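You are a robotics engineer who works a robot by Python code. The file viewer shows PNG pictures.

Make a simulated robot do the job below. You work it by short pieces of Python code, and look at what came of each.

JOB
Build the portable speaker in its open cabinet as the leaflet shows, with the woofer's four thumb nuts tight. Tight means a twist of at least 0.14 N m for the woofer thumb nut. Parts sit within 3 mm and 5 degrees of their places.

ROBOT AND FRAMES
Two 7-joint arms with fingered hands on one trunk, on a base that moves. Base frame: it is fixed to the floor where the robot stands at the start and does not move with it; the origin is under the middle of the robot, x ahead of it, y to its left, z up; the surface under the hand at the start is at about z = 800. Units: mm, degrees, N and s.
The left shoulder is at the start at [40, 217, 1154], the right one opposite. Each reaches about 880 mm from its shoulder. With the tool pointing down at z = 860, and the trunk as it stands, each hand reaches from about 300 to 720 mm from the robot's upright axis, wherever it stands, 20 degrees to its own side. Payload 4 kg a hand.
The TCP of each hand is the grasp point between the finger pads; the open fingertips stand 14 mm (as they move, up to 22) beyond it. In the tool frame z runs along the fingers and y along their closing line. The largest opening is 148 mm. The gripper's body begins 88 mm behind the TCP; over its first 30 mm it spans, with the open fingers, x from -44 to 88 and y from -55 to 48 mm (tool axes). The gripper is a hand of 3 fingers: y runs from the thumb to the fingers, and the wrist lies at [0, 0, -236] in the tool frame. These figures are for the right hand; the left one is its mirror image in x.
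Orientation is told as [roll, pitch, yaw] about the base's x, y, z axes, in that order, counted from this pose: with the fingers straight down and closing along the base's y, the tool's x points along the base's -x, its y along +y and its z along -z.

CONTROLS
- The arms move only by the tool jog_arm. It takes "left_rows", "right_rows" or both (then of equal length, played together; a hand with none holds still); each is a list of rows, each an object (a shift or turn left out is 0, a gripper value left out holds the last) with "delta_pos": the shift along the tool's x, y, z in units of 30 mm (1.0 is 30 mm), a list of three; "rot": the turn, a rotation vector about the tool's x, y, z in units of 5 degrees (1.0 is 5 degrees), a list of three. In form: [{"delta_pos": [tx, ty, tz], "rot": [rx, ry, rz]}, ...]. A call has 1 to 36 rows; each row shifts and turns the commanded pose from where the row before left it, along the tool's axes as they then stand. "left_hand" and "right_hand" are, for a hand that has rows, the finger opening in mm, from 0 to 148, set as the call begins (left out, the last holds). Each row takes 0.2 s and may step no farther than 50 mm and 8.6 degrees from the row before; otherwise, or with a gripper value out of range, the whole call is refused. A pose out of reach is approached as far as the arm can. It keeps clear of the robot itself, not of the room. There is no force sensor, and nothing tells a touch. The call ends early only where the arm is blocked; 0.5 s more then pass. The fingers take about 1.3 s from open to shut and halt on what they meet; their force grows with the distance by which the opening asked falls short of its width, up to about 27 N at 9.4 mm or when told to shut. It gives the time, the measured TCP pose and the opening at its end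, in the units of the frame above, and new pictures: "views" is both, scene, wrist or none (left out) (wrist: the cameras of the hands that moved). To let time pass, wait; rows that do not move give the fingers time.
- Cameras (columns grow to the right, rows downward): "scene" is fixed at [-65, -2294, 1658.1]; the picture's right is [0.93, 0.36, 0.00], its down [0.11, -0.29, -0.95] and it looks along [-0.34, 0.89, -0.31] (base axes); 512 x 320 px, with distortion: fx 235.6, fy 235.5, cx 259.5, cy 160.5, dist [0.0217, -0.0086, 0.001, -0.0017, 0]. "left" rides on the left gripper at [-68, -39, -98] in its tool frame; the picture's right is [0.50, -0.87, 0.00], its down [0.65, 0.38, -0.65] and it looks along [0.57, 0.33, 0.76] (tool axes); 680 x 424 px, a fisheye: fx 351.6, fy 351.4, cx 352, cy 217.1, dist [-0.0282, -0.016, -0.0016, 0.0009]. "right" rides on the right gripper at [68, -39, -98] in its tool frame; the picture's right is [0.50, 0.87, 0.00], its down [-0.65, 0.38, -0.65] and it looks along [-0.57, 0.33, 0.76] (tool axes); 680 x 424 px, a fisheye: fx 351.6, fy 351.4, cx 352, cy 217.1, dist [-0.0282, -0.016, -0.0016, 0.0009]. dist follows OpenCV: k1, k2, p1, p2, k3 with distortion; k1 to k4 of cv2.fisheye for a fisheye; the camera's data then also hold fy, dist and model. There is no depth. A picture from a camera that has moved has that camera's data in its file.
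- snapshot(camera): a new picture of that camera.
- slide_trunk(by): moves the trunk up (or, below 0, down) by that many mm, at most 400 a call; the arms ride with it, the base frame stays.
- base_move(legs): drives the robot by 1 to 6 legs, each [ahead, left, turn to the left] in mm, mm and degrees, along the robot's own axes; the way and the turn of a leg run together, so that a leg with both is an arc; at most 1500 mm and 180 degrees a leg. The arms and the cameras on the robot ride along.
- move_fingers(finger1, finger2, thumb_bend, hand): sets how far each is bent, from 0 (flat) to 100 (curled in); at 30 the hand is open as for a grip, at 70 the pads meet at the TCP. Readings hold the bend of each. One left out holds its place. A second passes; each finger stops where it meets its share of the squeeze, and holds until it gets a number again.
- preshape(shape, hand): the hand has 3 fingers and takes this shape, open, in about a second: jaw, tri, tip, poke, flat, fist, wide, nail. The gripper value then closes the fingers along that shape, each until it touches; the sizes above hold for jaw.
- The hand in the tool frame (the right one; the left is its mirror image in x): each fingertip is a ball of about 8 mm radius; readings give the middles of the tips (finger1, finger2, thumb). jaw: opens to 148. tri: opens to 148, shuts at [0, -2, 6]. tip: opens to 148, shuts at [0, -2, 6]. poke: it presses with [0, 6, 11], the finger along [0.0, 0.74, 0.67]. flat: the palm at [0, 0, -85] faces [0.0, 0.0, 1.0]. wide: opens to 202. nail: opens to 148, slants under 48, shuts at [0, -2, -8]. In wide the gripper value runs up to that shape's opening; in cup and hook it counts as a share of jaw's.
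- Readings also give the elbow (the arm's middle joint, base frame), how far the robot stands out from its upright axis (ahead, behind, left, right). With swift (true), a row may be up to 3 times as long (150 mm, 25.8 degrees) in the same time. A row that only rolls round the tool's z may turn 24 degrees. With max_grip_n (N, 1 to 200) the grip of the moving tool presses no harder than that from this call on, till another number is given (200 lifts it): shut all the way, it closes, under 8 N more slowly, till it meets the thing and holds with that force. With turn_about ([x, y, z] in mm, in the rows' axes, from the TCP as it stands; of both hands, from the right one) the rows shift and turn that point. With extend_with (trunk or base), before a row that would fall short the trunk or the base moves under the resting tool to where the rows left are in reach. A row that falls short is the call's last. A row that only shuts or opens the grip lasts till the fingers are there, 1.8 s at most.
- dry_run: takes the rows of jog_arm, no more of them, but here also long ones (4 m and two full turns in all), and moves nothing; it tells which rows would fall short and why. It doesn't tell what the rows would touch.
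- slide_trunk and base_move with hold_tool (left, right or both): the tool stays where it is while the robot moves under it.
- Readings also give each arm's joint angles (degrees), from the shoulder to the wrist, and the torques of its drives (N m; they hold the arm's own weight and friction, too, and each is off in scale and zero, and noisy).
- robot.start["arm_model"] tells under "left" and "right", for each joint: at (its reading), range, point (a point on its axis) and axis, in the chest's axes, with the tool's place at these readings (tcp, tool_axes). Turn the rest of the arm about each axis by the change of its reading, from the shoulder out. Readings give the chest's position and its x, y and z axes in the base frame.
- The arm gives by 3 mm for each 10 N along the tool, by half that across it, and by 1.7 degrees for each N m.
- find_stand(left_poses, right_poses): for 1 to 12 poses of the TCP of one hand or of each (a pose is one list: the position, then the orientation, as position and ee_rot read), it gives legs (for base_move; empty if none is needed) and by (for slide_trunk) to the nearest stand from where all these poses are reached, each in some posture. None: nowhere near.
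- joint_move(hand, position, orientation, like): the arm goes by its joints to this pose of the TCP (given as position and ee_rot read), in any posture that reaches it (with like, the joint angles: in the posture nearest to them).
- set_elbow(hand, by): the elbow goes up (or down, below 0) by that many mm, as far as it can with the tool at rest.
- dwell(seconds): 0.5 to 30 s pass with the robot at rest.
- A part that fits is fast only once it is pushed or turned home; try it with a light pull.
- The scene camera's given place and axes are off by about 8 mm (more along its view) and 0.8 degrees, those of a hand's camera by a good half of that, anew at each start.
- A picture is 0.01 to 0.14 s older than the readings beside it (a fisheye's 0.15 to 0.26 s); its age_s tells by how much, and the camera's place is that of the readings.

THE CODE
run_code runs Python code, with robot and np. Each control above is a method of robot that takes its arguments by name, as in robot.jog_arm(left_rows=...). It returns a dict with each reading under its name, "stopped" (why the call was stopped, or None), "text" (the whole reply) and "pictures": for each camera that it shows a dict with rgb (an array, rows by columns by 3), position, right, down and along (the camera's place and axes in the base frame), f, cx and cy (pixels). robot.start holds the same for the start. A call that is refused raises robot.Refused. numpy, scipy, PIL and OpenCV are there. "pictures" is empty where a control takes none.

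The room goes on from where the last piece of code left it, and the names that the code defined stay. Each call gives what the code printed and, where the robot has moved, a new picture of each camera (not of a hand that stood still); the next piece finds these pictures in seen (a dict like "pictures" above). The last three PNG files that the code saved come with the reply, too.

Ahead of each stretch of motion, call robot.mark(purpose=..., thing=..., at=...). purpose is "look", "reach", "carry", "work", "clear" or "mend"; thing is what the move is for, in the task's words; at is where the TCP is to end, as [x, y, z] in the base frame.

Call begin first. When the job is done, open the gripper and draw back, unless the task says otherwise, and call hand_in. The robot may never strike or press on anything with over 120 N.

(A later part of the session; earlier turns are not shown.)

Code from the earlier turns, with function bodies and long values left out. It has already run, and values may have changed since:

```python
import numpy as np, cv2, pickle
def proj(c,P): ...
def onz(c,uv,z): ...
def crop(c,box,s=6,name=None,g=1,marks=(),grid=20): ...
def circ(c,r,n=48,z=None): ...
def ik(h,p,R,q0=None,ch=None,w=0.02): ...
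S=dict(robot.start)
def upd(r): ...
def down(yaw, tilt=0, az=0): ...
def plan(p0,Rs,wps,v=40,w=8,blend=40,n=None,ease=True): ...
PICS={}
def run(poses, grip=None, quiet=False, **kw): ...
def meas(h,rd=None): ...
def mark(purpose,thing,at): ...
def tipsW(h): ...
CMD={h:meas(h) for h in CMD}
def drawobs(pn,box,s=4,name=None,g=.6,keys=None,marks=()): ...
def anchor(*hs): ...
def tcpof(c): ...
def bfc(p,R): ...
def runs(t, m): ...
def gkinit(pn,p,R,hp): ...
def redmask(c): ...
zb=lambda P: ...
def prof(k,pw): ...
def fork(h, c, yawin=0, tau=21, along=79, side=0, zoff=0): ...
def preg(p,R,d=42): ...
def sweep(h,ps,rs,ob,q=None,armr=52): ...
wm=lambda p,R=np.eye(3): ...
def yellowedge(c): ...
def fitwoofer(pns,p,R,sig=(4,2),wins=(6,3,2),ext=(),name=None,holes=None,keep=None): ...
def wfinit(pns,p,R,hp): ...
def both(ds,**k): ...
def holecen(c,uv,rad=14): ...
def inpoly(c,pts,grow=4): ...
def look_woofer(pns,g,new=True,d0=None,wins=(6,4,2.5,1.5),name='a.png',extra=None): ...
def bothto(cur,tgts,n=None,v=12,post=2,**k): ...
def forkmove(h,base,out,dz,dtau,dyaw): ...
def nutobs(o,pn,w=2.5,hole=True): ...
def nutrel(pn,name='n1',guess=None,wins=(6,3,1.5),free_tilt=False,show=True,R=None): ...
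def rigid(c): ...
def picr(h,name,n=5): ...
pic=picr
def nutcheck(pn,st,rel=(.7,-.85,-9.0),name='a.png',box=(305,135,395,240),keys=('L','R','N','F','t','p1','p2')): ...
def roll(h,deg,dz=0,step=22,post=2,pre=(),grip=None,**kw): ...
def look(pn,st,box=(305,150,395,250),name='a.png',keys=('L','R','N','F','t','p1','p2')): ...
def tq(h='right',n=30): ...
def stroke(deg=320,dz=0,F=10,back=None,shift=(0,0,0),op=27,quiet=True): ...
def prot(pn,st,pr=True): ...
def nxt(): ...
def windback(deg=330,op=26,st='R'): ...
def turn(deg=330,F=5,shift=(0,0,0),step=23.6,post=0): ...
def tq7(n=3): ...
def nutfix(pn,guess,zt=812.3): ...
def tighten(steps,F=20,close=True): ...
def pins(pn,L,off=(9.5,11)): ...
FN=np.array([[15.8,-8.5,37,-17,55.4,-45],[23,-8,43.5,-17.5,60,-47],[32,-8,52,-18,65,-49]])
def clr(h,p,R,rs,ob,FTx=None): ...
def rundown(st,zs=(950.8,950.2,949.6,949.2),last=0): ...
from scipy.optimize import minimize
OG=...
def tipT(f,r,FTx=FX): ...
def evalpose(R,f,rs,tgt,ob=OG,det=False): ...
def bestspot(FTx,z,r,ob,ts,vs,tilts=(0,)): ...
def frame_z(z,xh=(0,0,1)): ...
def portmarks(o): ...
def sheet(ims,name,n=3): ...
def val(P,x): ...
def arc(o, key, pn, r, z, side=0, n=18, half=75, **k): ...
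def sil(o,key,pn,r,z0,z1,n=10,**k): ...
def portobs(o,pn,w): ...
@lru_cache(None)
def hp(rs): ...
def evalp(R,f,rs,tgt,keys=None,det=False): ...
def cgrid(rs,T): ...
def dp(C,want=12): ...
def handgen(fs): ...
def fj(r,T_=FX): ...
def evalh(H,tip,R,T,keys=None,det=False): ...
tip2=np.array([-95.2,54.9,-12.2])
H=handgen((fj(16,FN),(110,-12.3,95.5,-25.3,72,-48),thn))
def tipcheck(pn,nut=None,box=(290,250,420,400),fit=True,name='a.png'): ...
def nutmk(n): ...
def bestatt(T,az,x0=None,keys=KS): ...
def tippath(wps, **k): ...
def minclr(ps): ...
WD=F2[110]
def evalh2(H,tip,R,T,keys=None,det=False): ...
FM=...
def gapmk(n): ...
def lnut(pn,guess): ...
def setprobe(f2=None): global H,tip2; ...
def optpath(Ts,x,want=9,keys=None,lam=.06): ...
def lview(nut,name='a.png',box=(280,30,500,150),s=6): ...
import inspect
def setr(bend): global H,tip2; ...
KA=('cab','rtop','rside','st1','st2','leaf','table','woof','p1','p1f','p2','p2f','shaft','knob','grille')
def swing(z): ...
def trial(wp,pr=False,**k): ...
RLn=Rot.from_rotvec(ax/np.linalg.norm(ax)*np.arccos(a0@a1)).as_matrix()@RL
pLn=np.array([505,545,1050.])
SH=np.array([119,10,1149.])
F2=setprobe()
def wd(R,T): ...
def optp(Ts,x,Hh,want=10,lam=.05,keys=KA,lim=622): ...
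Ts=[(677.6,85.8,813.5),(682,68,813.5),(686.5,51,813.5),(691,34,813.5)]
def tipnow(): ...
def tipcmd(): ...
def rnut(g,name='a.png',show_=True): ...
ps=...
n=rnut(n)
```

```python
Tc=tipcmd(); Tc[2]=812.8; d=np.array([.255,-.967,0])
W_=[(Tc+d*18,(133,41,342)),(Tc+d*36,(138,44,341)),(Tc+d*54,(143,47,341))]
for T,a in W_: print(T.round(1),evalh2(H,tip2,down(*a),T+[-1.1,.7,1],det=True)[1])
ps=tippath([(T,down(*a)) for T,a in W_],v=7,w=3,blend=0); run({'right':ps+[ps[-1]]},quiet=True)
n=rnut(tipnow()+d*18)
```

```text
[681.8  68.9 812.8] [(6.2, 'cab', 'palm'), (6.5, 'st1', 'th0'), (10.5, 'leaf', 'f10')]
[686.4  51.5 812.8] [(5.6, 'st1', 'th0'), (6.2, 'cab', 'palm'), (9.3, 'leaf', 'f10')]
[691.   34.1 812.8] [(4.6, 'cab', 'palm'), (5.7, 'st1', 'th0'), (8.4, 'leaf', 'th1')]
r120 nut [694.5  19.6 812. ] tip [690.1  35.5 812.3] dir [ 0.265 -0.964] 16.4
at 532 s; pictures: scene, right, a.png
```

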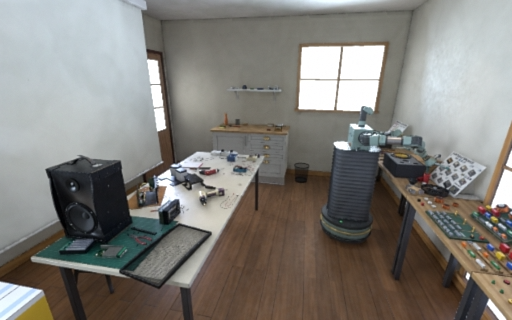

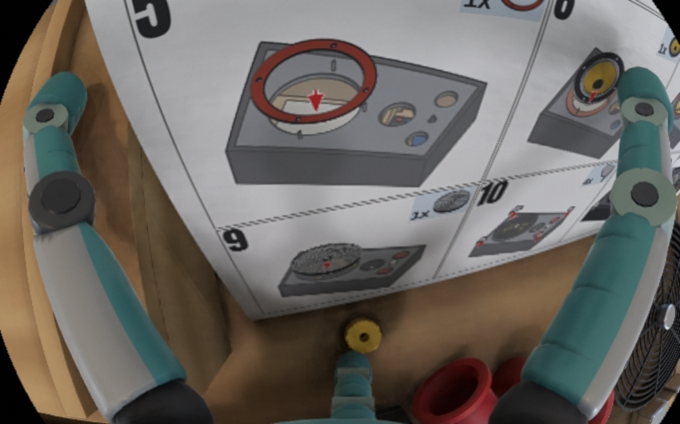

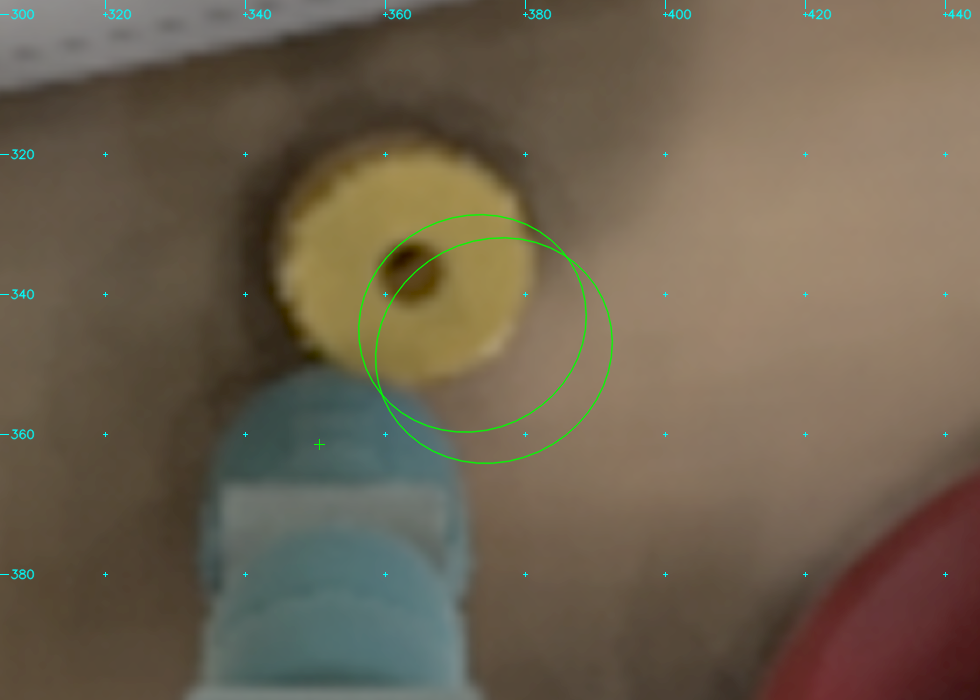

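```python
import cv2
def blob(c,g,rad=45):
    u=np.ravel(proj(c,g)); im=c['rgb'].astype(float); R_,G_,B_=im[...,0],im[...,1],im[...,2]
    m=(B_<.62*G_)&(G_>.76*R_)&(R_>50)
    yy,xx=np.mgrid[:im.shape[0],:im.shape[1]]; m&=np.hypot(xx-u[0],yy-u[1])<rad
    m=cv2.morphologyEx(m.astype(np.uint8),cv2.MORPH_OPEN,np.ones((3,3),np.uint8))
    N_,lab,st,ce=cv2.connectedComponentsWithStats(m); j=1+np.argmax(st[1:,4]); return onz(c,ce[j],810.5),st[j,4]
def rnut(g,name='a.png',pn=None):
    if pn is None: pn=nxt(); pic('right',pn)
    c=PICS[pn]; g,ar=blob(c,g); n=lnut(pn,g); tp=tipnow()
    u=np.ravel(proj(c,n)); x0=int(np.clip(u[0]-70,0,540)); y0=int(np.clip(u[1]-50,0,324))
    crop(c,(x0,y0,x0+140,y0+100),7,g=.6,marks=[circ(n,10),circ(n-[0,0,9],10),tp],name=name)
    d=(n-tp)[:2]; print(pn,'blob',g.round(1),ar,'nut',n.round(1),'tip',tp.round(1),'dir',(d/np.linalg.norm(d)).round(3),round(np.linalg.norm(d),1))
    return n
n=rnut(n,pn='r120')
c=PICS['r120']; print([onz(c,u,803).round(1) for u in[(257,320),(400,293),(540,258)]])
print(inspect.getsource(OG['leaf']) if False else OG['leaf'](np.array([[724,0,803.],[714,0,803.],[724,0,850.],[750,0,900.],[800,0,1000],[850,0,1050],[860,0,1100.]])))
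```

```text
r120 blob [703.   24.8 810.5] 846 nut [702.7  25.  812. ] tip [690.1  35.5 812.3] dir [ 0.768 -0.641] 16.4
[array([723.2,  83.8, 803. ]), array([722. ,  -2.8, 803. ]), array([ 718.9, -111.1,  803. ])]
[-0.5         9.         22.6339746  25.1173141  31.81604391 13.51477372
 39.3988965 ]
at 532 s; pictures: a.png
```

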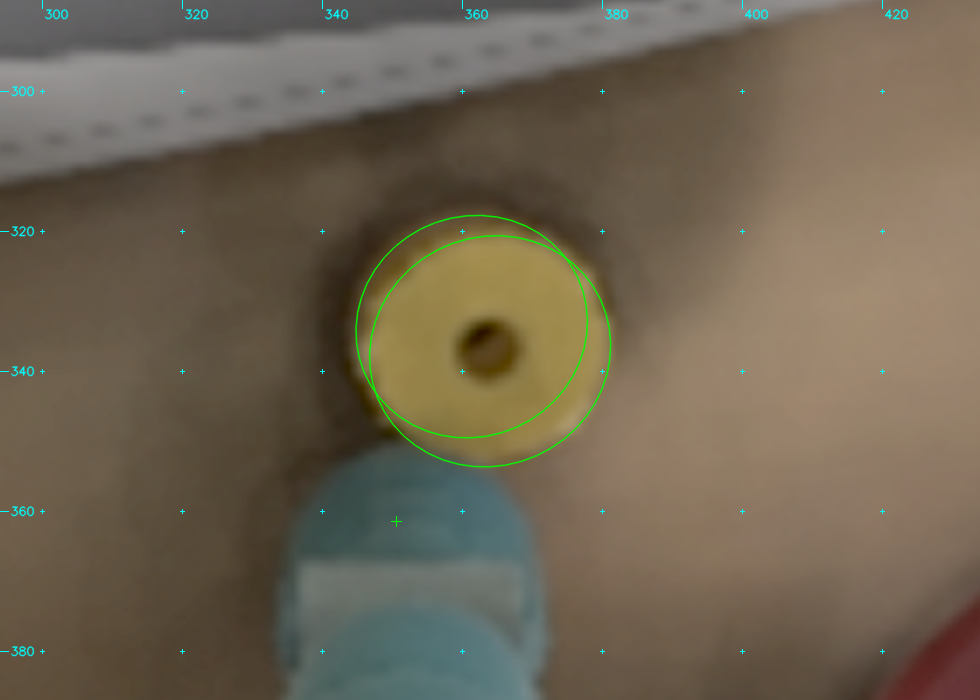

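```python
Ts=[(705,46,813.5),(702,15,813.5),(699,-15,813.5),(697,-60,813.5),(693,-112,813.5)]
xs=optp(Ts,(51,48,257),H,want=10)
def swing(z,t0=45):
    x=np.array([47,198,690,t0]); out=[]
    for yaw in np.arange(140,40,-12):
        xp=x.copy()
        def f(y):
            R=down(yaw,y[0],yaw+y[1]); T=np.array([y[2],y[3],z])
            return -min(12,evalh2(H,tip2,R,T,KA))+.05*np.abs(y-xp).sum()+max(0,wd(R,T)-620)
        s=minimize(f,x,method='Nelder-Mead',options=dict(maxfev=300,initial_simplex=x+np.vstack([np.zeros(4),np.eye(4)*6]))); x=s.x
        print(yaw,x.round(0),evalh2(H,tip2,down(yaw,x[0],yaw+x[1]),np.array([x[2],x[3],z]),det=True)[1])
swing(865)
```

```text
[705.   46.  813.5] [ 50.  48. 261.] [(9.7, 'cab', 'f12'), (9.7, 'leaf', 'th0'), (20.8, 'table', 'f21')] 622
[702.   15.  813.5] [ 51.  48. 259.] [(10.0, 'cab', 'palm'), (10.0, 'leaf', 'th0'), (20.8, 'table', 'f21')] 618
[699.  -15.  813.5] [ 51.  48. 259.] [(12.6, 'leaf', 'th0'), (15.5, 'cab', 'palm'), (20.8, 'table', 'f21')] 611
[697.  -60.  813.5] [ 51.  48. 259.] [(14.3, 'leaf', 'th0'), (20.4, 'p1f', 'f20'), (20.8, 'table', 'f21')] 606
[ 693.  -112.   813.5] [ 51.  48. 259.] [(17.8, 'leaf', 'th0'), (20.8, 'table', 'f21'), (30.6, 'p2f', 'f22')] 603
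140 [ 47. 198. 690.  45.] [(22.5, 'leaf', 'th1'), (29.2, 'cab', 'f22'), (44.5, 'rtop', 'f21')]
128 [ 58. 198. 690.  45.] [(12.0, 'leaf', 'th0'), (19.7, 'cab', 'f22'), (42.3, 'rtop', 'f21')]
116 [ 60. 207. 690.  45.] [(12.0, 'leaf', 'th0'), (13.7, 'cab', 'f22'), (46.2, 'rtop', 'f21')]
104 [ 60. 208. 690.  45.] [(12.0, 'leaf', 'th0'), (15.6, 'cab', 'f22'), (45.4, 'rtop', 'f21')]
92 [ 60. 208. 690.  45.] [(13.0, 'leaf', 'th0'), (19.5, 'cab', 'f22'), (43.4, 'rtop', 'f21')]
80 [ 60. 208. 690.  45.] [(18.8, 'leaf', 'th0'), (24.0, 'cab', 'f22'), (41.7, 'rtop', 'f21')]
68 [ 60. 208. 690.  45.] [(28.7, 'cab', 'f22'), (29.1, 'leaf', 'th0'), (40.3, 'rtop', 'f22')]
56 [ 60. 208. 690.  45.] [(31.7, 'cab', 'f20'), (39.3, 'rtop', 'f22'), (41.2, 'rside', 'f21')]
44 [ 60. 214. 690.  45.] [(29.4, 'cab', 'f21'), (39.5, 'rtop', 'f22'), (41.4, 'rside', 'f21')]
at 532 s; pictures: none, as the robot has not moved
```

```python
wp=[((688,42,858),(141,51,340)),((688,45,876),(116,59,322)),((693,46,868),(78,57,286)),((702,47,836),(55,50,265)),((705,47,815),(50,48,261))]
ps,m=trial(wp,True,v=18,w=7.5,blend=12)
q=np.array(S['right_joint angles'])
for p_,R_ in ps[::3]+ps[-1:]:
    r_=ik('right',p_,R_,q); q=r_[0]; print(np.round(q),r_[1:])
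```

```text
[691.  35. 819.] (7.0, 'cab', 'palm') [ 610.   86. 1050.]
[690.  37. 831.] (14.0, 'cab', 'palm') [ 606.   89. 1060.]
[689.  40. 847.] (19.7, 'cab', 'f22') [ 599.   94. 1074.]
[688.  42. 856.] (18.9, 'cab', 'f22') [ 594.  100. 1080.]
[688.  43. 864.] (14.3, 'leaf', 'th0') [ 590.  111. 1083.]
[688.  44. 869.] (7.4, 'leaf', 'th0') [ 587.  121. 1084.]
[688.  44. 872.] (11.9, 'leaf', 'th0') [ 586.  132. 1082.]
[689.  45. 873.] (10.7, 'leaf', 'th0') [ 596.  143. 1083.]
[690.  45. 873.] (9.1, 'leaf', 'th0') [ 609.  152. 1084.]
[691.  46. 872.] (8.4, 'leaf', 'th0') [ 623.  159. 1083.]
[692.  46. 869.] (8.4, 'leaf', 'th0') [ 638.  165. 1082.]
[694.  46. 865.] (9.6, 'leaf', 'th0') [ 654.  169. 1079.]
[695.  46. 860.] (11.5, 'leaf', 'th0') [ 670.  168. 1077.]
[697.  46. 853.] (13.3, 'leaf', 'th0') [ 684.  162. 1074.]
[700.  47. 843.] (13.8, 'leaf', 'th0') [ 699.  155. 1068.]
[703.  47. 831.] (14.6, 'leaf', 'th0') [ 711.  147. 1060.]
[704.  47. 821.] (12.9, 'cab', 'palm') [ 715.  142. 1052.]
[705.  47. 815.] (9.4, 'cab', 'palm') [ 717.  139. 1047.]
[  98.   23. -123.   88. -155.   74.   14.] (0.0,)
[ 103.   22. -124.   93. -158.   82.   18.] (0.0,)
[ 106.   16. -128.   93. -162.  101.   30.] (0.0,)
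[ 104.   10. -128.   81. -154.  113.   30.] (0.0,)
[ 100.    5. -129.   64. -147.  123.   29.] (0.0,)
[  94.    3. -127.   46. -142.  128.   29.] (0.0,)
[  91.    2. -126.   42. -141.  128.   31.] (0.0,)
at 532 s; pictures: none, as the robot has not moved
```

```python
wp=[((687,42,862),(141,52,340)),((686,45,882),(116,60,322)),((691,46,874),(78,58,286)),((701,47,838),(55,50,265)),((704.5,47,816),(50,48,260.5))]
ps,m=trial(wp,False,v=18,w=7.5,blend=12); print(m,len(ps))
ps=ps+[ps[-1]]
anchor('left'); pl=plan(*CMD['left'],[(pLn,RLn)],n=11); pl=pl+[pl[-1]]*(len(ps)-len(pl))
mark('mend','thumb nut (draw it out of the gap)',ps[-1][0])
r=run({'right':ps,'left':pl},{'left':148})
print(tipnow().round(1),r['stopped'])
n=rnut(n)
```

```text
(6.8, 'cab', 'palm') 18
right [688.9 -32.3 890.2] [-28.9  40.1  39.5] err [-0.3  1.6  0.3] [0.1 0.5 0. ] w 174.9 bend [4.0, 3.0, 0.0] tips [[95.3, 55.3, -11.2], [-95.7, 54.3, -11.8], [0.5, -108.8, -13.0]] 
  q [92.3, 3.7, -125.8, 45.6, -140.6, 128.6, 31.9] tq [17.82, 0.45, 2.92, -1.9, -0.47, -0.09, -0.02]
left [ 504.7  545.5 1052.6] [-76.7  -4.5  41.7] err [-0.3  0.5  2.6] [-0.4  0.4  0. ] w 146.1 bend [30.0, 30.0, 31.0] tips [[-71.0, 40.8, 6.6], [71.4, 41.2, 6.0], [-0.4, -82.0, 4.7]] 
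  q [45.5, 102.0, -61.9, 126.4, 2.3, 22.8, -116.6] tq [5.38, 10.67, 6.81, 1.37, 0.16, 0.14, 0.15]
clock 537.3 chest [  83.4  228.4 1148.1]
[703.6  48.8 816.4] None
r121 blob [704.3  25.5 810.5] 873 nut [704.4  25.6 812.1] tip [703.6  48.8 816.4] dir [ 0.037 -0.999] 23.2
at 537 s; pictures: scene, right, left, a.png
```

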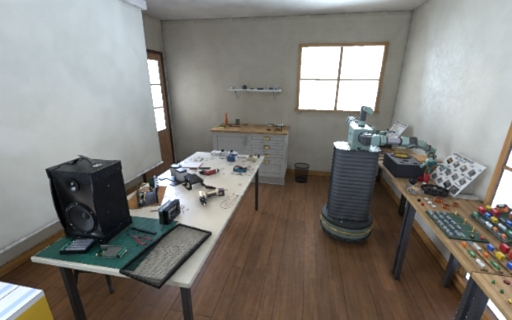

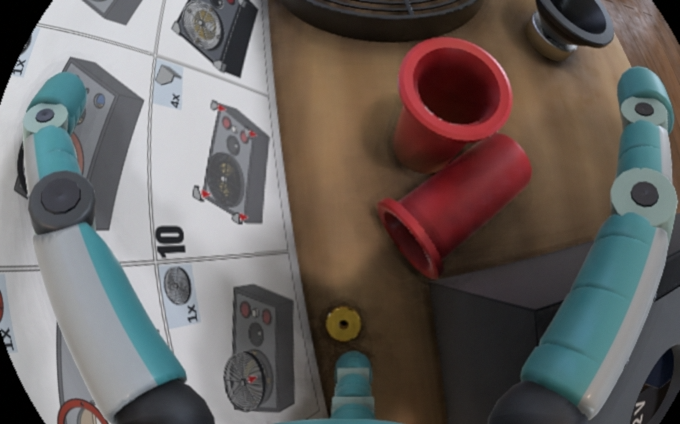

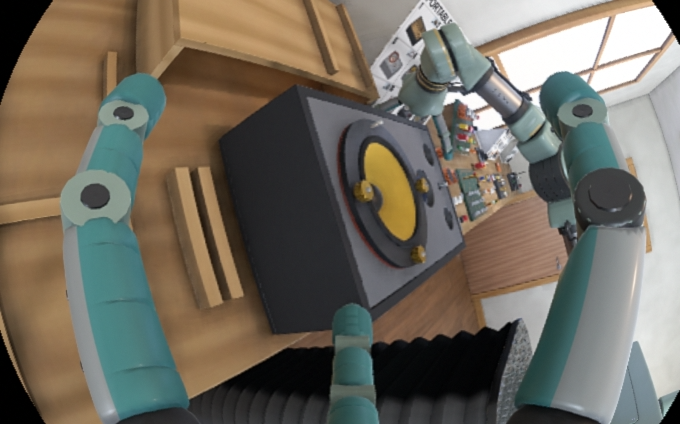

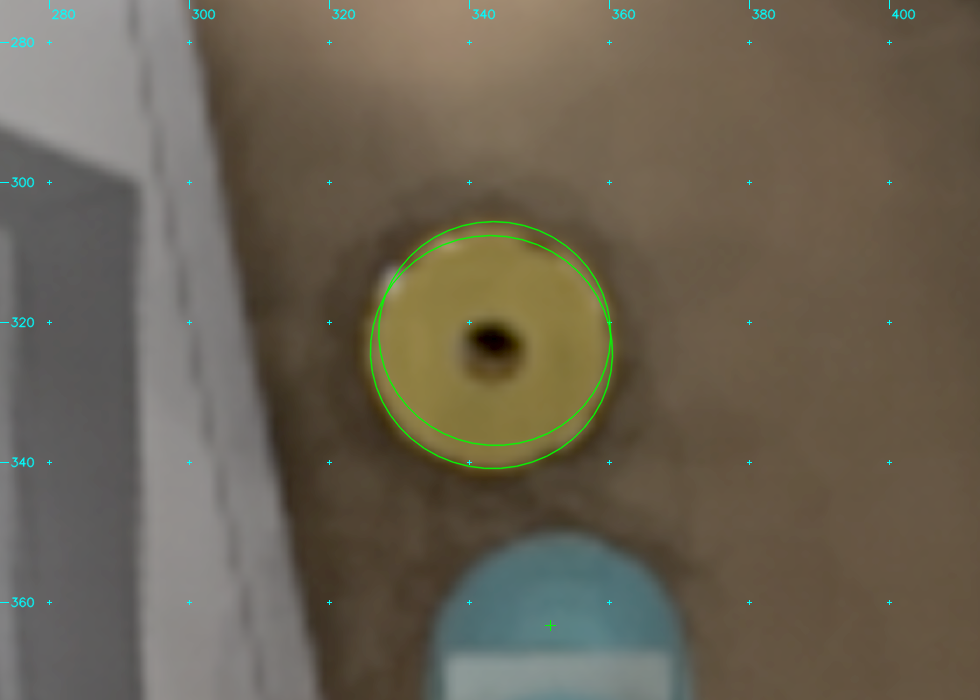

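```python
setprobe(); TOFF=np.array([-.8,0,0])
def step(n,to,L,att,zt=813.2):
    d=np.array([to[0]-n[0],to[1]-n[1],0.]); d/=np.linalg.norm(d)
    tp=tipnow(); e=tipcmd()-tp; S0=np.array([n[0],n[1],zt])-d*20.5-TOFF
    W_=[]
    # go round the nut if needed
    mid=(tp+S0)/2; r_=np.hypot(*(mid-n)[:2])
    if r_<20: mid[:2]=n[:2]+(mid-n)[:2]/r_*20.5; W_.append(mid+e)
    W_+=[S0+e,S0+e+d*(L+3)]
    R0=CMD['right'][1]; R1=down(*att)
    for T in W_: print(T.round(1),evalh2(H,tip2,R1,T-e,det=True)[1])
    a=tippath([(T,R0) for T in W_[:-1]],v=5,w=3,blend=2,ease=False)
    p_,R_=a[-1]; b=[(x-Q@tip2,Q) for x,Q in plan(p_+R_@tip2,R_,[(W_[-1],R1)],v=8,w=3,blend=0)]
    run({'right':a+b+[b[-1]]},quiet=True)
    return rnut(n+d*L)
n=step(n,(698,-25),40,(51,48,259.5))
```

```text
[708.7  44.2 812.8] [(3.8, 'leaf', 'th0'), (10.6, 'cab', 'f12'), (20.5, 'table', 'f21')]
[703.3   1.5 812.8] [(8.5, 'leaf', 'th0'), (11.2, 'cab', 'palm'), (20.5, 'table', 'f21')]
r122 blob [698.1 -13.5 810.5] 847 nut [698.3 -13.  812.1] tip [704.5   2.  813.2] dir [-0.384 -0.923] 16.3
at 540 s; pictures: scene, right, a.png
```

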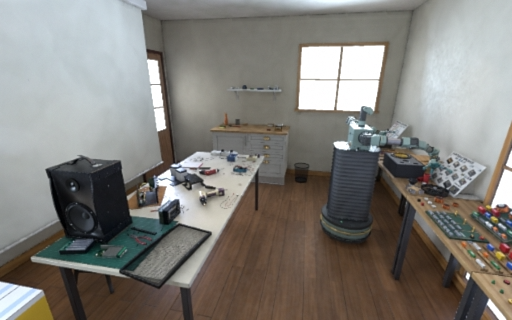

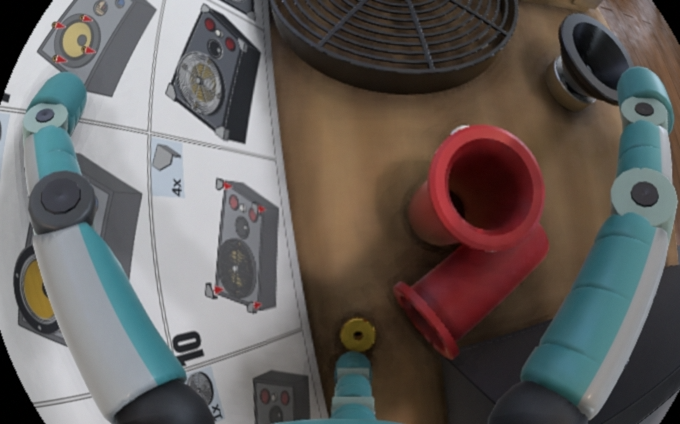

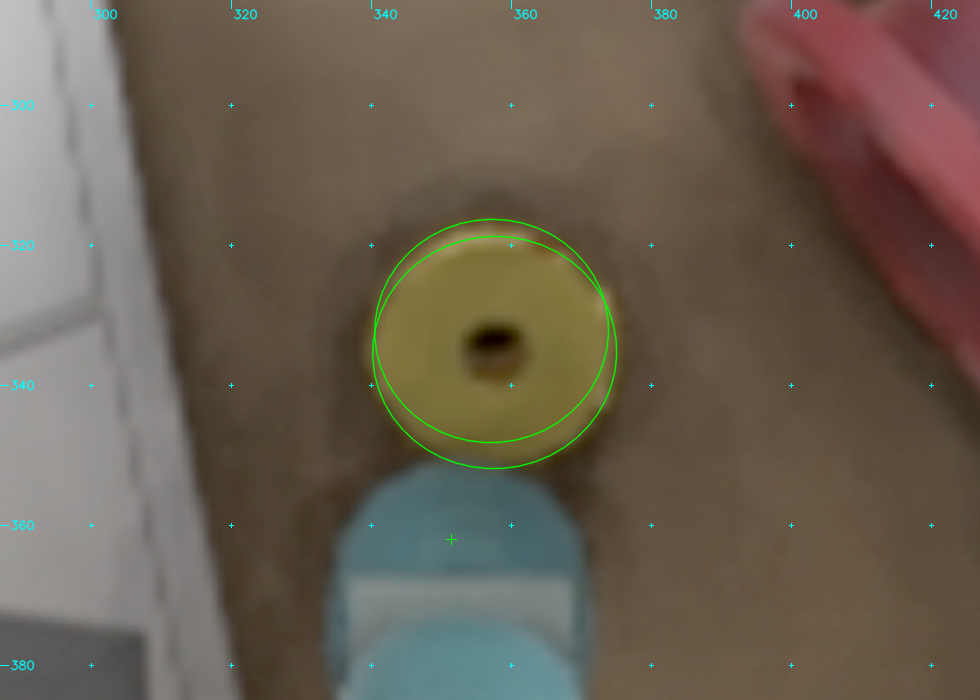

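```python
n=step(n,(698.5,-55),42,(51,48,259.5))
```

```text
[701.    6.6 812.8] [(8.7, 'leaf', 'th0'), (10.5, 'cab', 'palm'), (20.6, 'table', 'f21')]
[697.8   7.  812.8] [(7.7, 'cab', 'palm'), (11.5, 'leaf', 'th0'), (20.5, 'table', 'f21')]
[698.  -38.  812.8] [(11.3, 'leaf', 'th0'), (13.8, 'p1f', 'f20'), (17.3, 'p1', 'f20')]
r123 blob [697.7 -53.8 810.5] 867 nut [697.4 -53.3 812. ] tip [696.7 -36.6 812.8] dir [ 0.042 -0.999] 16.7
at 542 s; pictures: scene, right, a.png
```

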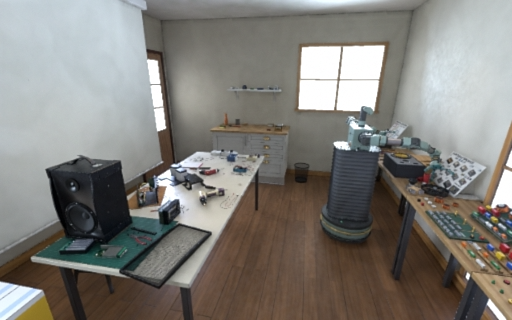

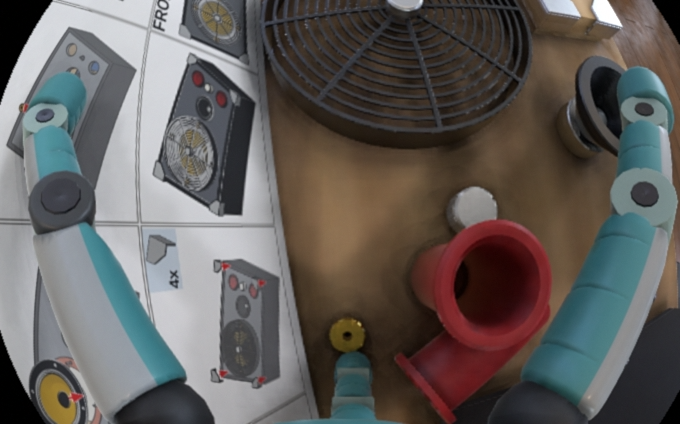

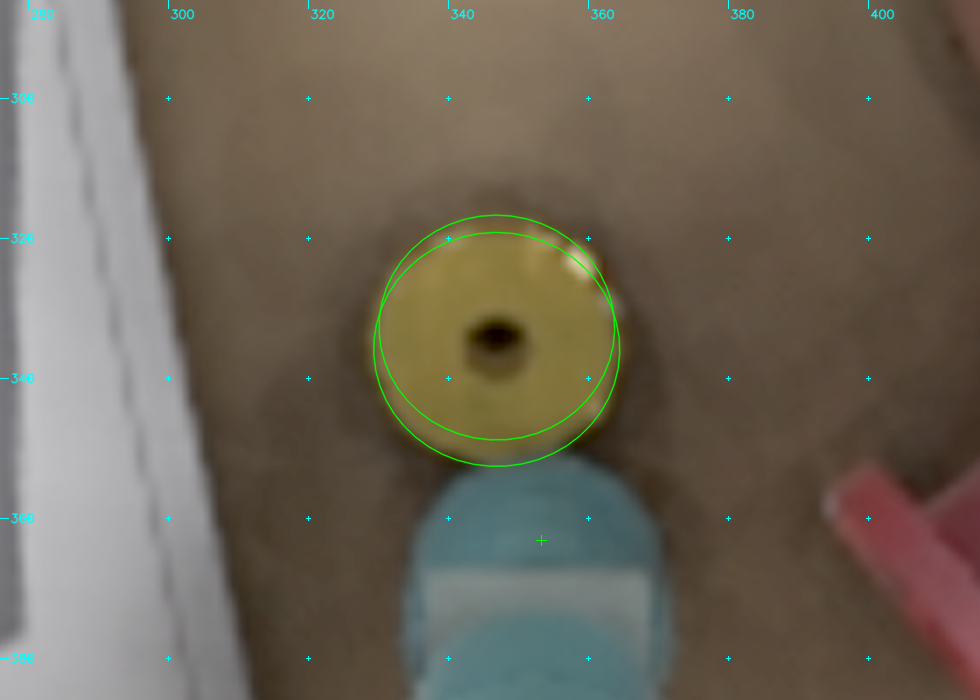

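```python
c=PICS['r123']
mk=[np.linspace([724,87,803],[724,-330,803],60),circ([634,-76,883.5],26),circ([634,-76,803],20),circ([610,-112,816.5],12),circ([625.7,-253.5,829],95),circ([625.7,-253.5,803],95),circ([691,-131,812],10)]
crop(c,(200,0,620,424),2.5,g=.7,marks=mk,name='a.png')
```

```text
at 542 s; pictures: a.png
```

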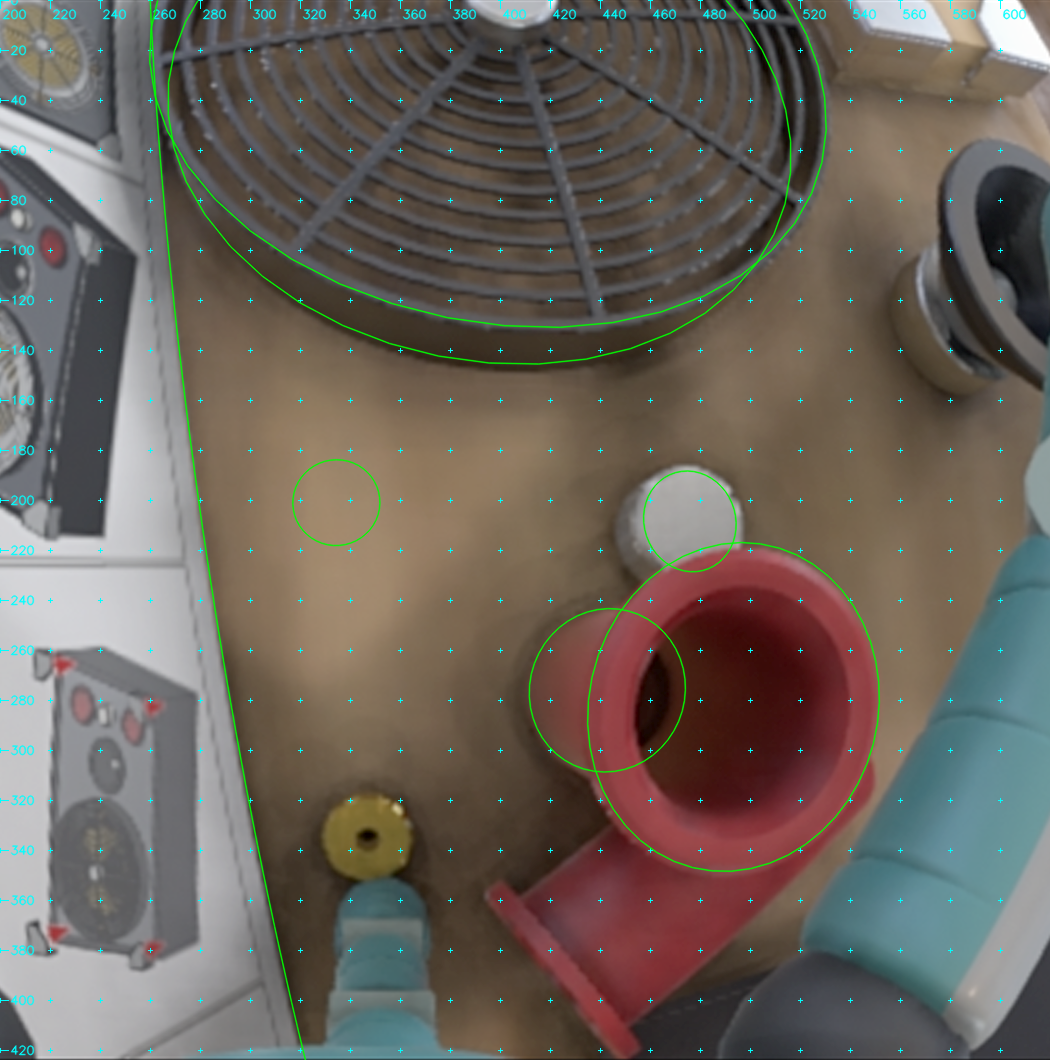

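```python
ob={k_:OG[k_] for k_ in('leaf','p2','p2f','p1','p1f','grille','knob','cab')}
bestspot(FN,802.5,23,ob,(-110,-120,-130,-140),(675,683,691,699))
```

```text
-110 [(675, 2.5, 'p2f', 45, 0), (683, 2.5, 'p2f', 40, 0), (691, 2.5, 'leaf', 40, 0), (699, 0.9, 'leaf', 270, 0)]
-120 [(675, 2.5, 'p2f', 40, 0), (683, 2.6, 'p2f', 275, 0), (691, 4.6, 'p2f', 275, 0), (699, 0.9, 'leaf', 270, 0)]
-130 [(675, 2.7, 'p2f', 30, 0), (683, 5.0, 'p2f', 270, 0), (691, 7.9, 'leaf', 30, 0), (699, 0.9, 'leaf', 270, 0)]
-140 [(675, 0.7, 'grille', 275, 0), (683, 3.6, 'grille', 275, 0), (691, 7.9, 'leaf', 30, 0), (699, 0.9, 'leaf', 270, 0)]
at 542 s; pictures: none, as the robot has not moved
```

```python
TOFF=np.array([-.2,0,0])
n=step(n,(690,-134),43,(51,48,259.5))
```

```text
[699.4 -34.2 813. ] [(12.1, 'leaf', 'th0'), (13.5, 'p1f', 'f20'), (16.0, 'p1', 'f20')]
[700.8 -34.3 813.2] [(11.1, 'leaf', 'th0'), (14.8, 'p1f', 'f20'), (17.3, 'p1', 'f20')]
[696.6 -80.1 813.2] [(14.7, 'leaf', 'th0'), (20.5, 'table', 'f21'), (25.4, 'p2f', 'f22')]
r124 blob [693.6 -96.7 810.5] 954 nut [693.5 -96.  812.1] tip [694.9 -79.6 812.6] dir [-0.083 -0.997] 16.5
at 545 s; pictures: scene, right, a.png
```

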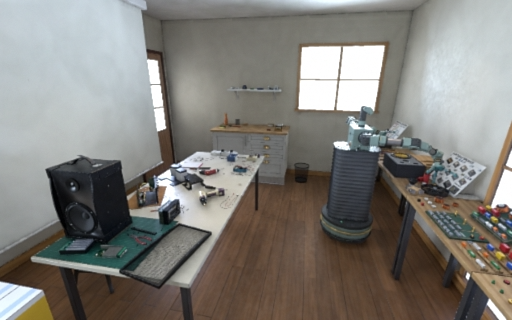

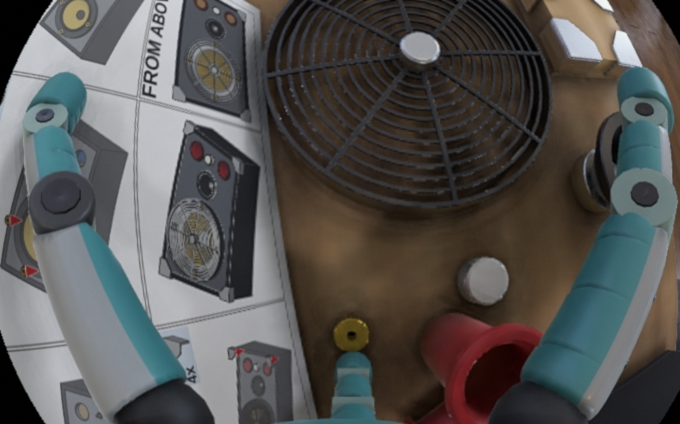

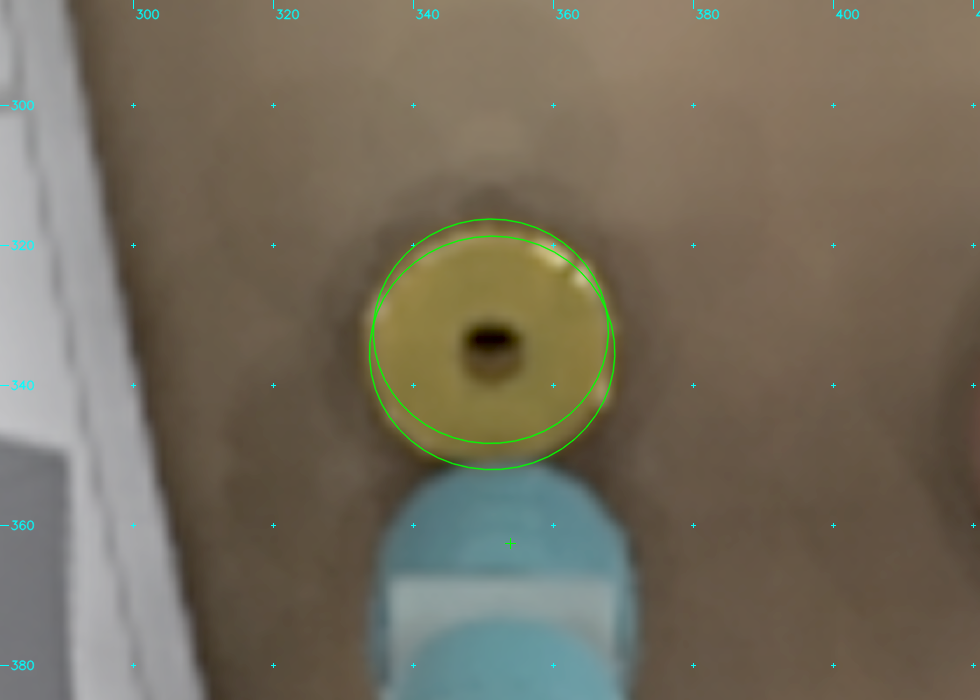

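```python
d=np.array([-.09,-.996,0]); ps=tippath([(tipcmd()+d*38,CMD['right'][1])],v=8,w=3,blend=0); run({'right':ps+[ps[-1]]},quiet=True)
n=rnut(n+d*38)
```

```text
r125 blob [ 689.4 -134.3  810.5] 872 nut [ 689.4 -134.   812.1] tip [ 690.3 -117.   812.1] dir [-0.055 -0.999] 17.0
at 547 s; pictures: scene, right, a.png
```

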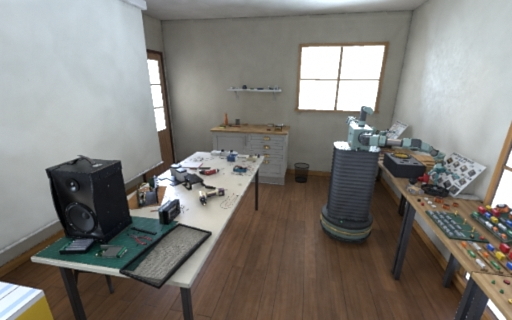

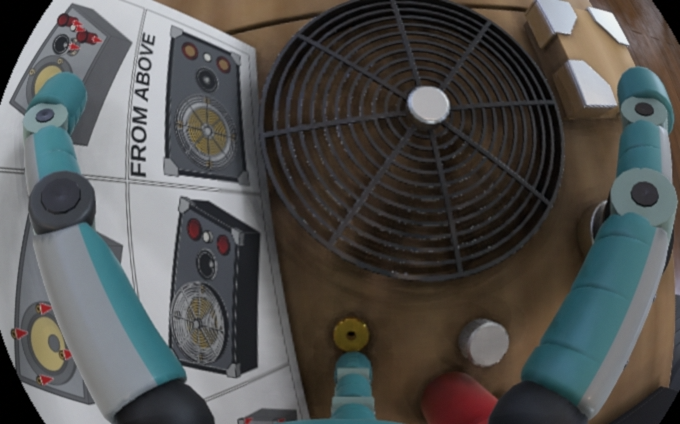

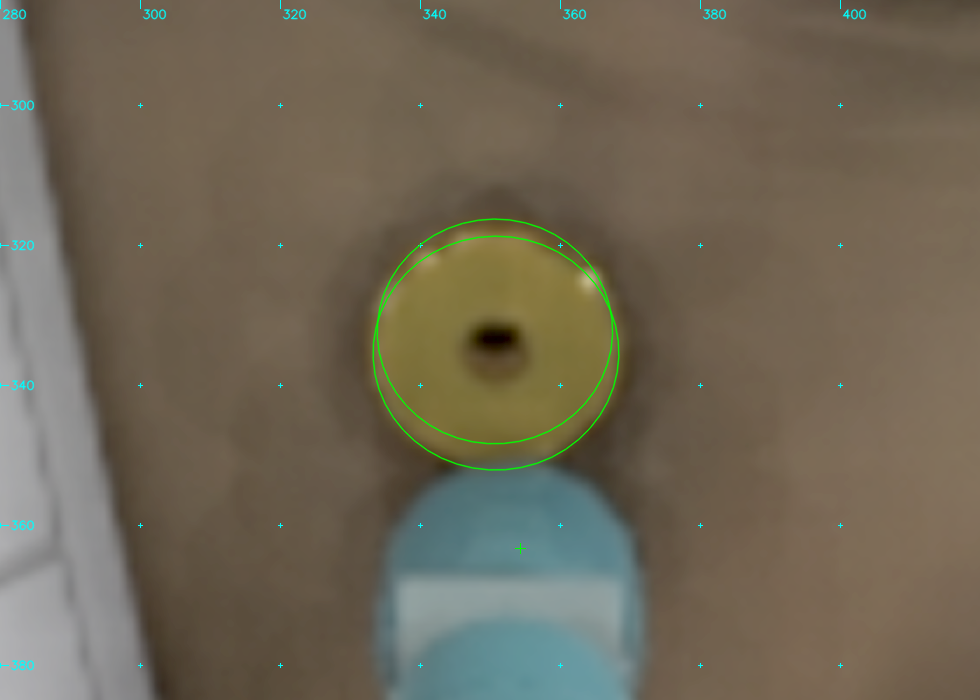

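```python
N4=n.copy()
p0,R0=CMD['right']
wps=[(p0+[0,4,22],R0),(np.array([680,-150,930.]),down(30))]
ps=plan(p0,R0,wps,v=25,w=8,blend=15)
for p_,R_ in ps: print(p_.round(0),evalh2(H,tip2,R_,p_+R_@tip2,det=True)[1][:2])
q=np.array(S['right_joint angles'])
for p_,R_ in [ps[-1],(np.array([689,-134,802.]),down(30))]:
    r_=ik('right',p_,R_,q); q=r_[0]; print(np.round(q),r_[1:])
for z in(900,880,860,840,823,802.5): print(z,clr('right',[N4[0],N4[1],z],down(30),(23,)*3,ob,FN)[:3])
```

```text
[ 680. -198.  895.] [(20.4, 'leaf', 'th0'), (28.2, 'table', 'f21')]
[ 680. -195.  905.] [(25.1, 'leaf', 'th0'), (31.6, 'p2f', 'f21')]
[ 680. -184.  914.] [(17.1, 'p2f', 'f21'), (23.2, 'p2', 'f21')]
[ 680. -173.  920.] [(3.3, 'p2f', 'f21'), (9.3, 'p2', 'f21')]
[ 680. -162.  925.] [(-8.9, 'p2f', 'f21'), (-2.9, 'p2', 'f21')]
[ 680. -154.  928.] [(-10.7, 'p2', 'f21'), (-10.3, 'p2f', 'f21')]
[ 680. -150.  930.] [(-13.7, 'p2', 'f20'), (-12.1, 'p2f', 'f21')]
[ 104.   30. -127.   88. -151.  110.   33.] (0.0,)
[  88.   25. -125.   76. -155.  102.   41.] (0.0,)
900 [(-5.3, 'p2f', 'f21'), (0.7, 'p2', 'f21'), (26.1, 'cab', 'palm')]
880 [(-4.3, 'p2f', 'f22'), (0.3, 'p2', 'f21'), (13.6, 'cab', 'palm')]
860 [(-2.2, 'cab', 'palm'), (-1.3, 'p2f', 'f22'), (0.3, 'p2', 'f21')]
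840 [(-9.2, 'p2f', 'palm'), (-7.0, 'p2', 'palm'), (-2.6, 'cab', 'palm')]
823 [(-20.1, 'p2', 'palm'), (-17.8, 'cab', 'palm'), (-12.6, 'p2f', 'palm')]
802.5 [(-28.9, 'cab', 'palm'), (-22.6, 'p2', 'palm'), (-12.6, 'p2f', 'palm')]
at 547 s; pictures: none, as the robot has not moved
```

```python
print(N4,down(30).round(2),ps[-1][1].round(2),down(30,0,180).round(2),down(51,48,259.5).round(2),sep='\n'); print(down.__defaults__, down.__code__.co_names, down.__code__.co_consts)
```

```text
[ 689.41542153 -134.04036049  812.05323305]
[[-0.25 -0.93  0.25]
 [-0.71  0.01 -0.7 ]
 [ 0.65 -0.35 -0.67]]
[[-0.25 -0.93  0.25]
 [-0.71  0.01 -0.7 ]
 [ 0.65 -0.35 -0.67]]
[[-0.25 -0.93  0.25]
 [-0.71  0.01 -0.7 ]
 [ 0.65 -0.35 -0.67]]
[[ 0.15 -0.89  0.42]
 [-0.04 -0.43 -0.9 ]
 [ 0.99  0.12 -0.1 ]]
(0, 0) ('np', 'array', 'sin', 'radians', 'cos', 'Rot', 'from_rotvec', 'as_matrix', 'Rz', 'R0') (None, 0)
at 547 s; pictures: none, as the robot has not moved
```

```python
Rc=R0.copy(); R0=np.diag([-1.,1,-1]); print(np.abs(down(51,48,259.5)-Rc).max())
wps=[(p0+[0,4,22],Rc),(np.array([680,-150,930.]),down(30))]
ps=plan(p0,Rc,wps,v=25,w=8,blend=15)
for p_,R_ in ps: print(p_.round(0),evalh2(H,tip2,R_,p_+R_@tip2,det=True)[1][:2])
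q=np.array(S['right_joint angles'])
for p_,R_ in [ps[-1],(np.array([689,-134,802.]),down(30))]:
    r_=ik('right',p_,R_,q); q=r_[0]; print(np.round(q),r_[1:])
for z in(900,880,860,840,823,802.5): print(z,clr('right',[N4[0],N4[1],z],down(30),(23,)*3,ob,FN)[:3])
```

```text
2.220446049250313e-16
[ 680. -198.  895.] [(20.4, 'leaf', 'th0'), (28.3, 'table', 'f21')]
[ 680. -196.  903.] [(24.7, 'leaf', 'th0'), (33.4, 'p2f', 'f22')]
[ 680. -191.  910.] [(31.0, 'leaf', 'th0'), (34.9, 'p2f', 'f21')]
[ 680. -182.  915.] [(36.2, 'leaf', 'f20'), (36.9, 'p2f', 'f21')]
[ 680. -176.  918.] [(37.9, 'leaf', 'f20'), (42.5, 'p2f', 'f20')]
[ 680. -169.  921.] [(40.2, 'leaf', 'f20'), (50.9, 'p2f', 'f20')]
[ 680. -163.  924.] [(43.1, 'leaf', 'f20'), (61.4, 'p2f', 'f20')]
[ 680. -157.  927.] [(46.6, 'leaf', 'f20'), (73.4, 'p2f', 'f20')]
[ 680. -152.  929.] [(49.5, 'leaf', 'f20'), (82.8, 'p2f', 'f20')]
[ 680. -150.  930.] [(51.0, 'leaf', 'f20'), (83.4, 'p2f', 'f10')]
[  95.   42.  -97.   61. -119.  108.   45.] (0.0,)
[  80.   37.  -93.   55. -119.   93.   50.] (0.0,)
900 [(36.3, 'p2f', 'f10'), (41.5, 'p2', 'f10'), (58.0, 'leaf', 'th0')]
880 [(25.6, 'p2f', 'f10'), (31.5, 'p2', 'f10'), (48.0, 'leaf', 'th0')]
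860 [(22.2, 'p2f', 'f11'), (28.3, 'p2', 'f11'), (38.0, 'leaf', 'th0')]
840 [(21.3, 'p2f', 'f11'), (25.2, 'grille', 'th0'), (27.3, 'p2', 'f11')]
823 [(15.1, 'grille', 'th0'), (19.5, 'leaf', 'th0'), (20.9, 'p2f', 'f12')]
802.5 [(9.2, 'leaf', 'th0'), (10.3, 'p2f', 'palm'), (11.1, 'grille', 'th1')]
at 547 s; pictures: none, as the robot has not moved
```

```python
wps=[(p0+[0,4,18],Rc),(np.array([687,-137,893.]),down(30))]
ps=plan(p0,Rc,wps,v=25,w=8,blend=15)
print(min(evalh2(H,tip2,R_,p_+R_@tip2,det=True)[1][0] for p_,R_ in ps), clr('right',ps[-1][0],down(30),(82,)*3,ob)[:2])
mark('reach','thumb nut',[N4[0],N4[1],802.5])
run({'right':ps},quiet=True)
upd(robot.preshape(shape='nail',hand='right'))
anchor('right')
ps=plan(*CMD['right'],[(np.array([N4[0],N4[1],823.]),down(30))],n=8)
r=run({'right':ps+[ps[-1]]*2},{'right':29})
pn=nxt(); c=pic('right',pn); d=nutfix(pn,N4); drawobs(pn,(290,130,410,250),7,name='a.png',g=.7)
```

```text
(20.3, 'leaf', 'th0') [(29.7, 'leaf', 'th0'), (33.1, 'p2f', 'f10')]
right [ 688.9 -132.6  823.3] [-0.1  0.  30.1] err [-0.5  1.4  0.3] [-0.1 -0.1  0.1] w 29.1 bend [68.0, 68.0, 55.0] tips [[19.3, 10.3, -8.4], [-19.5, 11.2, -8.4], [0.2, -23.7, -8.3]] 
  q [81.1, 38.7, -89.9, 58.2, -122.9, 97.8, 49.5] tq [15.44, 1.19, 5.61, 1.01, -0.19, -0.1, -0.03]
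clock 554.1 chest [  84.1  227.4 1149.7]
nut [ 688.5 -134.5  812.6] minus tcp [ -1.2  -1.2 -10.9]
at 554 s; pictures: scene, right, a.png
```

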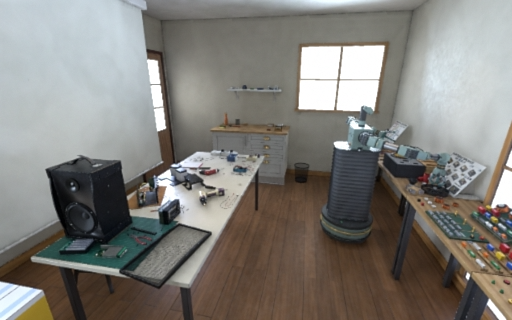

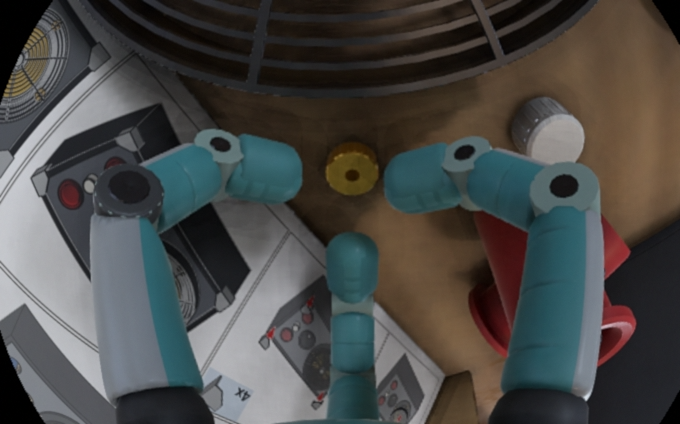

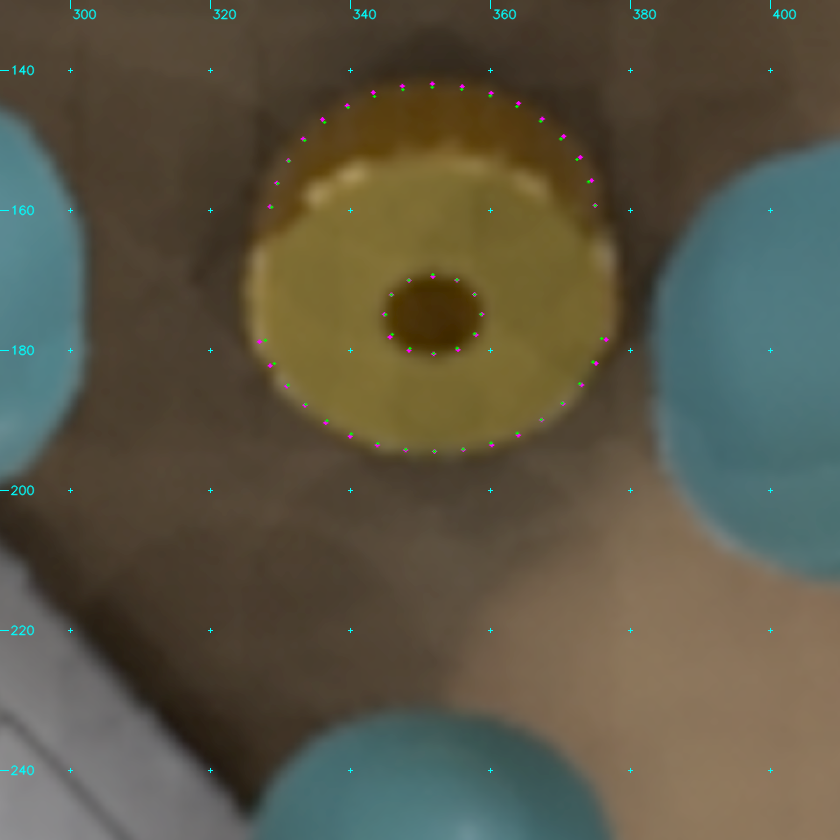

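```python
p_,R_=CMD['right']; tgt=p_+[-1.0,-.1,0]; tgt[2]=802.3
ps=plan(p_,R_,[(tgt,R_)],n=4); run({'right':ps+[ps[-1]]},quiet=True); print(meas('right')[0].round(1),S['right_fingertips'])
r=run({'right':[CMD['right']]},{'right':0},max_grip_n=5,quiet=True); print(S['right_grip_width'],S['right_fingertips'])
mark('carry','thumb nut',[611.3,274.5,950])
p_,R_=CMD['right']; run({'right':[(p_+[0,0,8*i],R_) for i in(1,2,3,4)]},quiet=True); print(S['right_grip_width'],S['right_fingertips'],meas('right')[0].round(1))
pn=nxt(); c=pic('right',pn); p_,R_=tcpof(c); o,rel=nutrel(pn,guess=p_+R_@np.array([.7,-.85,-9.0])); drawobs(pn,(290,130,410,250),7,name='a.png',g=.7)
```

```text
[ 691.  -133.6  803.6] [[19.9, 11.3, -8.5], [-20.5, 11.2, -7.6], [-0.2, -22.8, -8.4]]
16.4 [[13.1, 6.8, -7.4], [-12.9, 6.6, -7.5], [0.0, -17.2, -8.9]]
17.3 [[13.5, 7.8, -8.2], [-14.3, 6.2, -9.6], [0.0, -17.2, -8.9]] [ 689.8 -135.7  833.9]
nut W [ 689.2 -137.1  846.5] [ 0. -0.  0.] tool [  1.2  -1.1 -12.4]
at 558 s; pictures: scene, right, a.png
```

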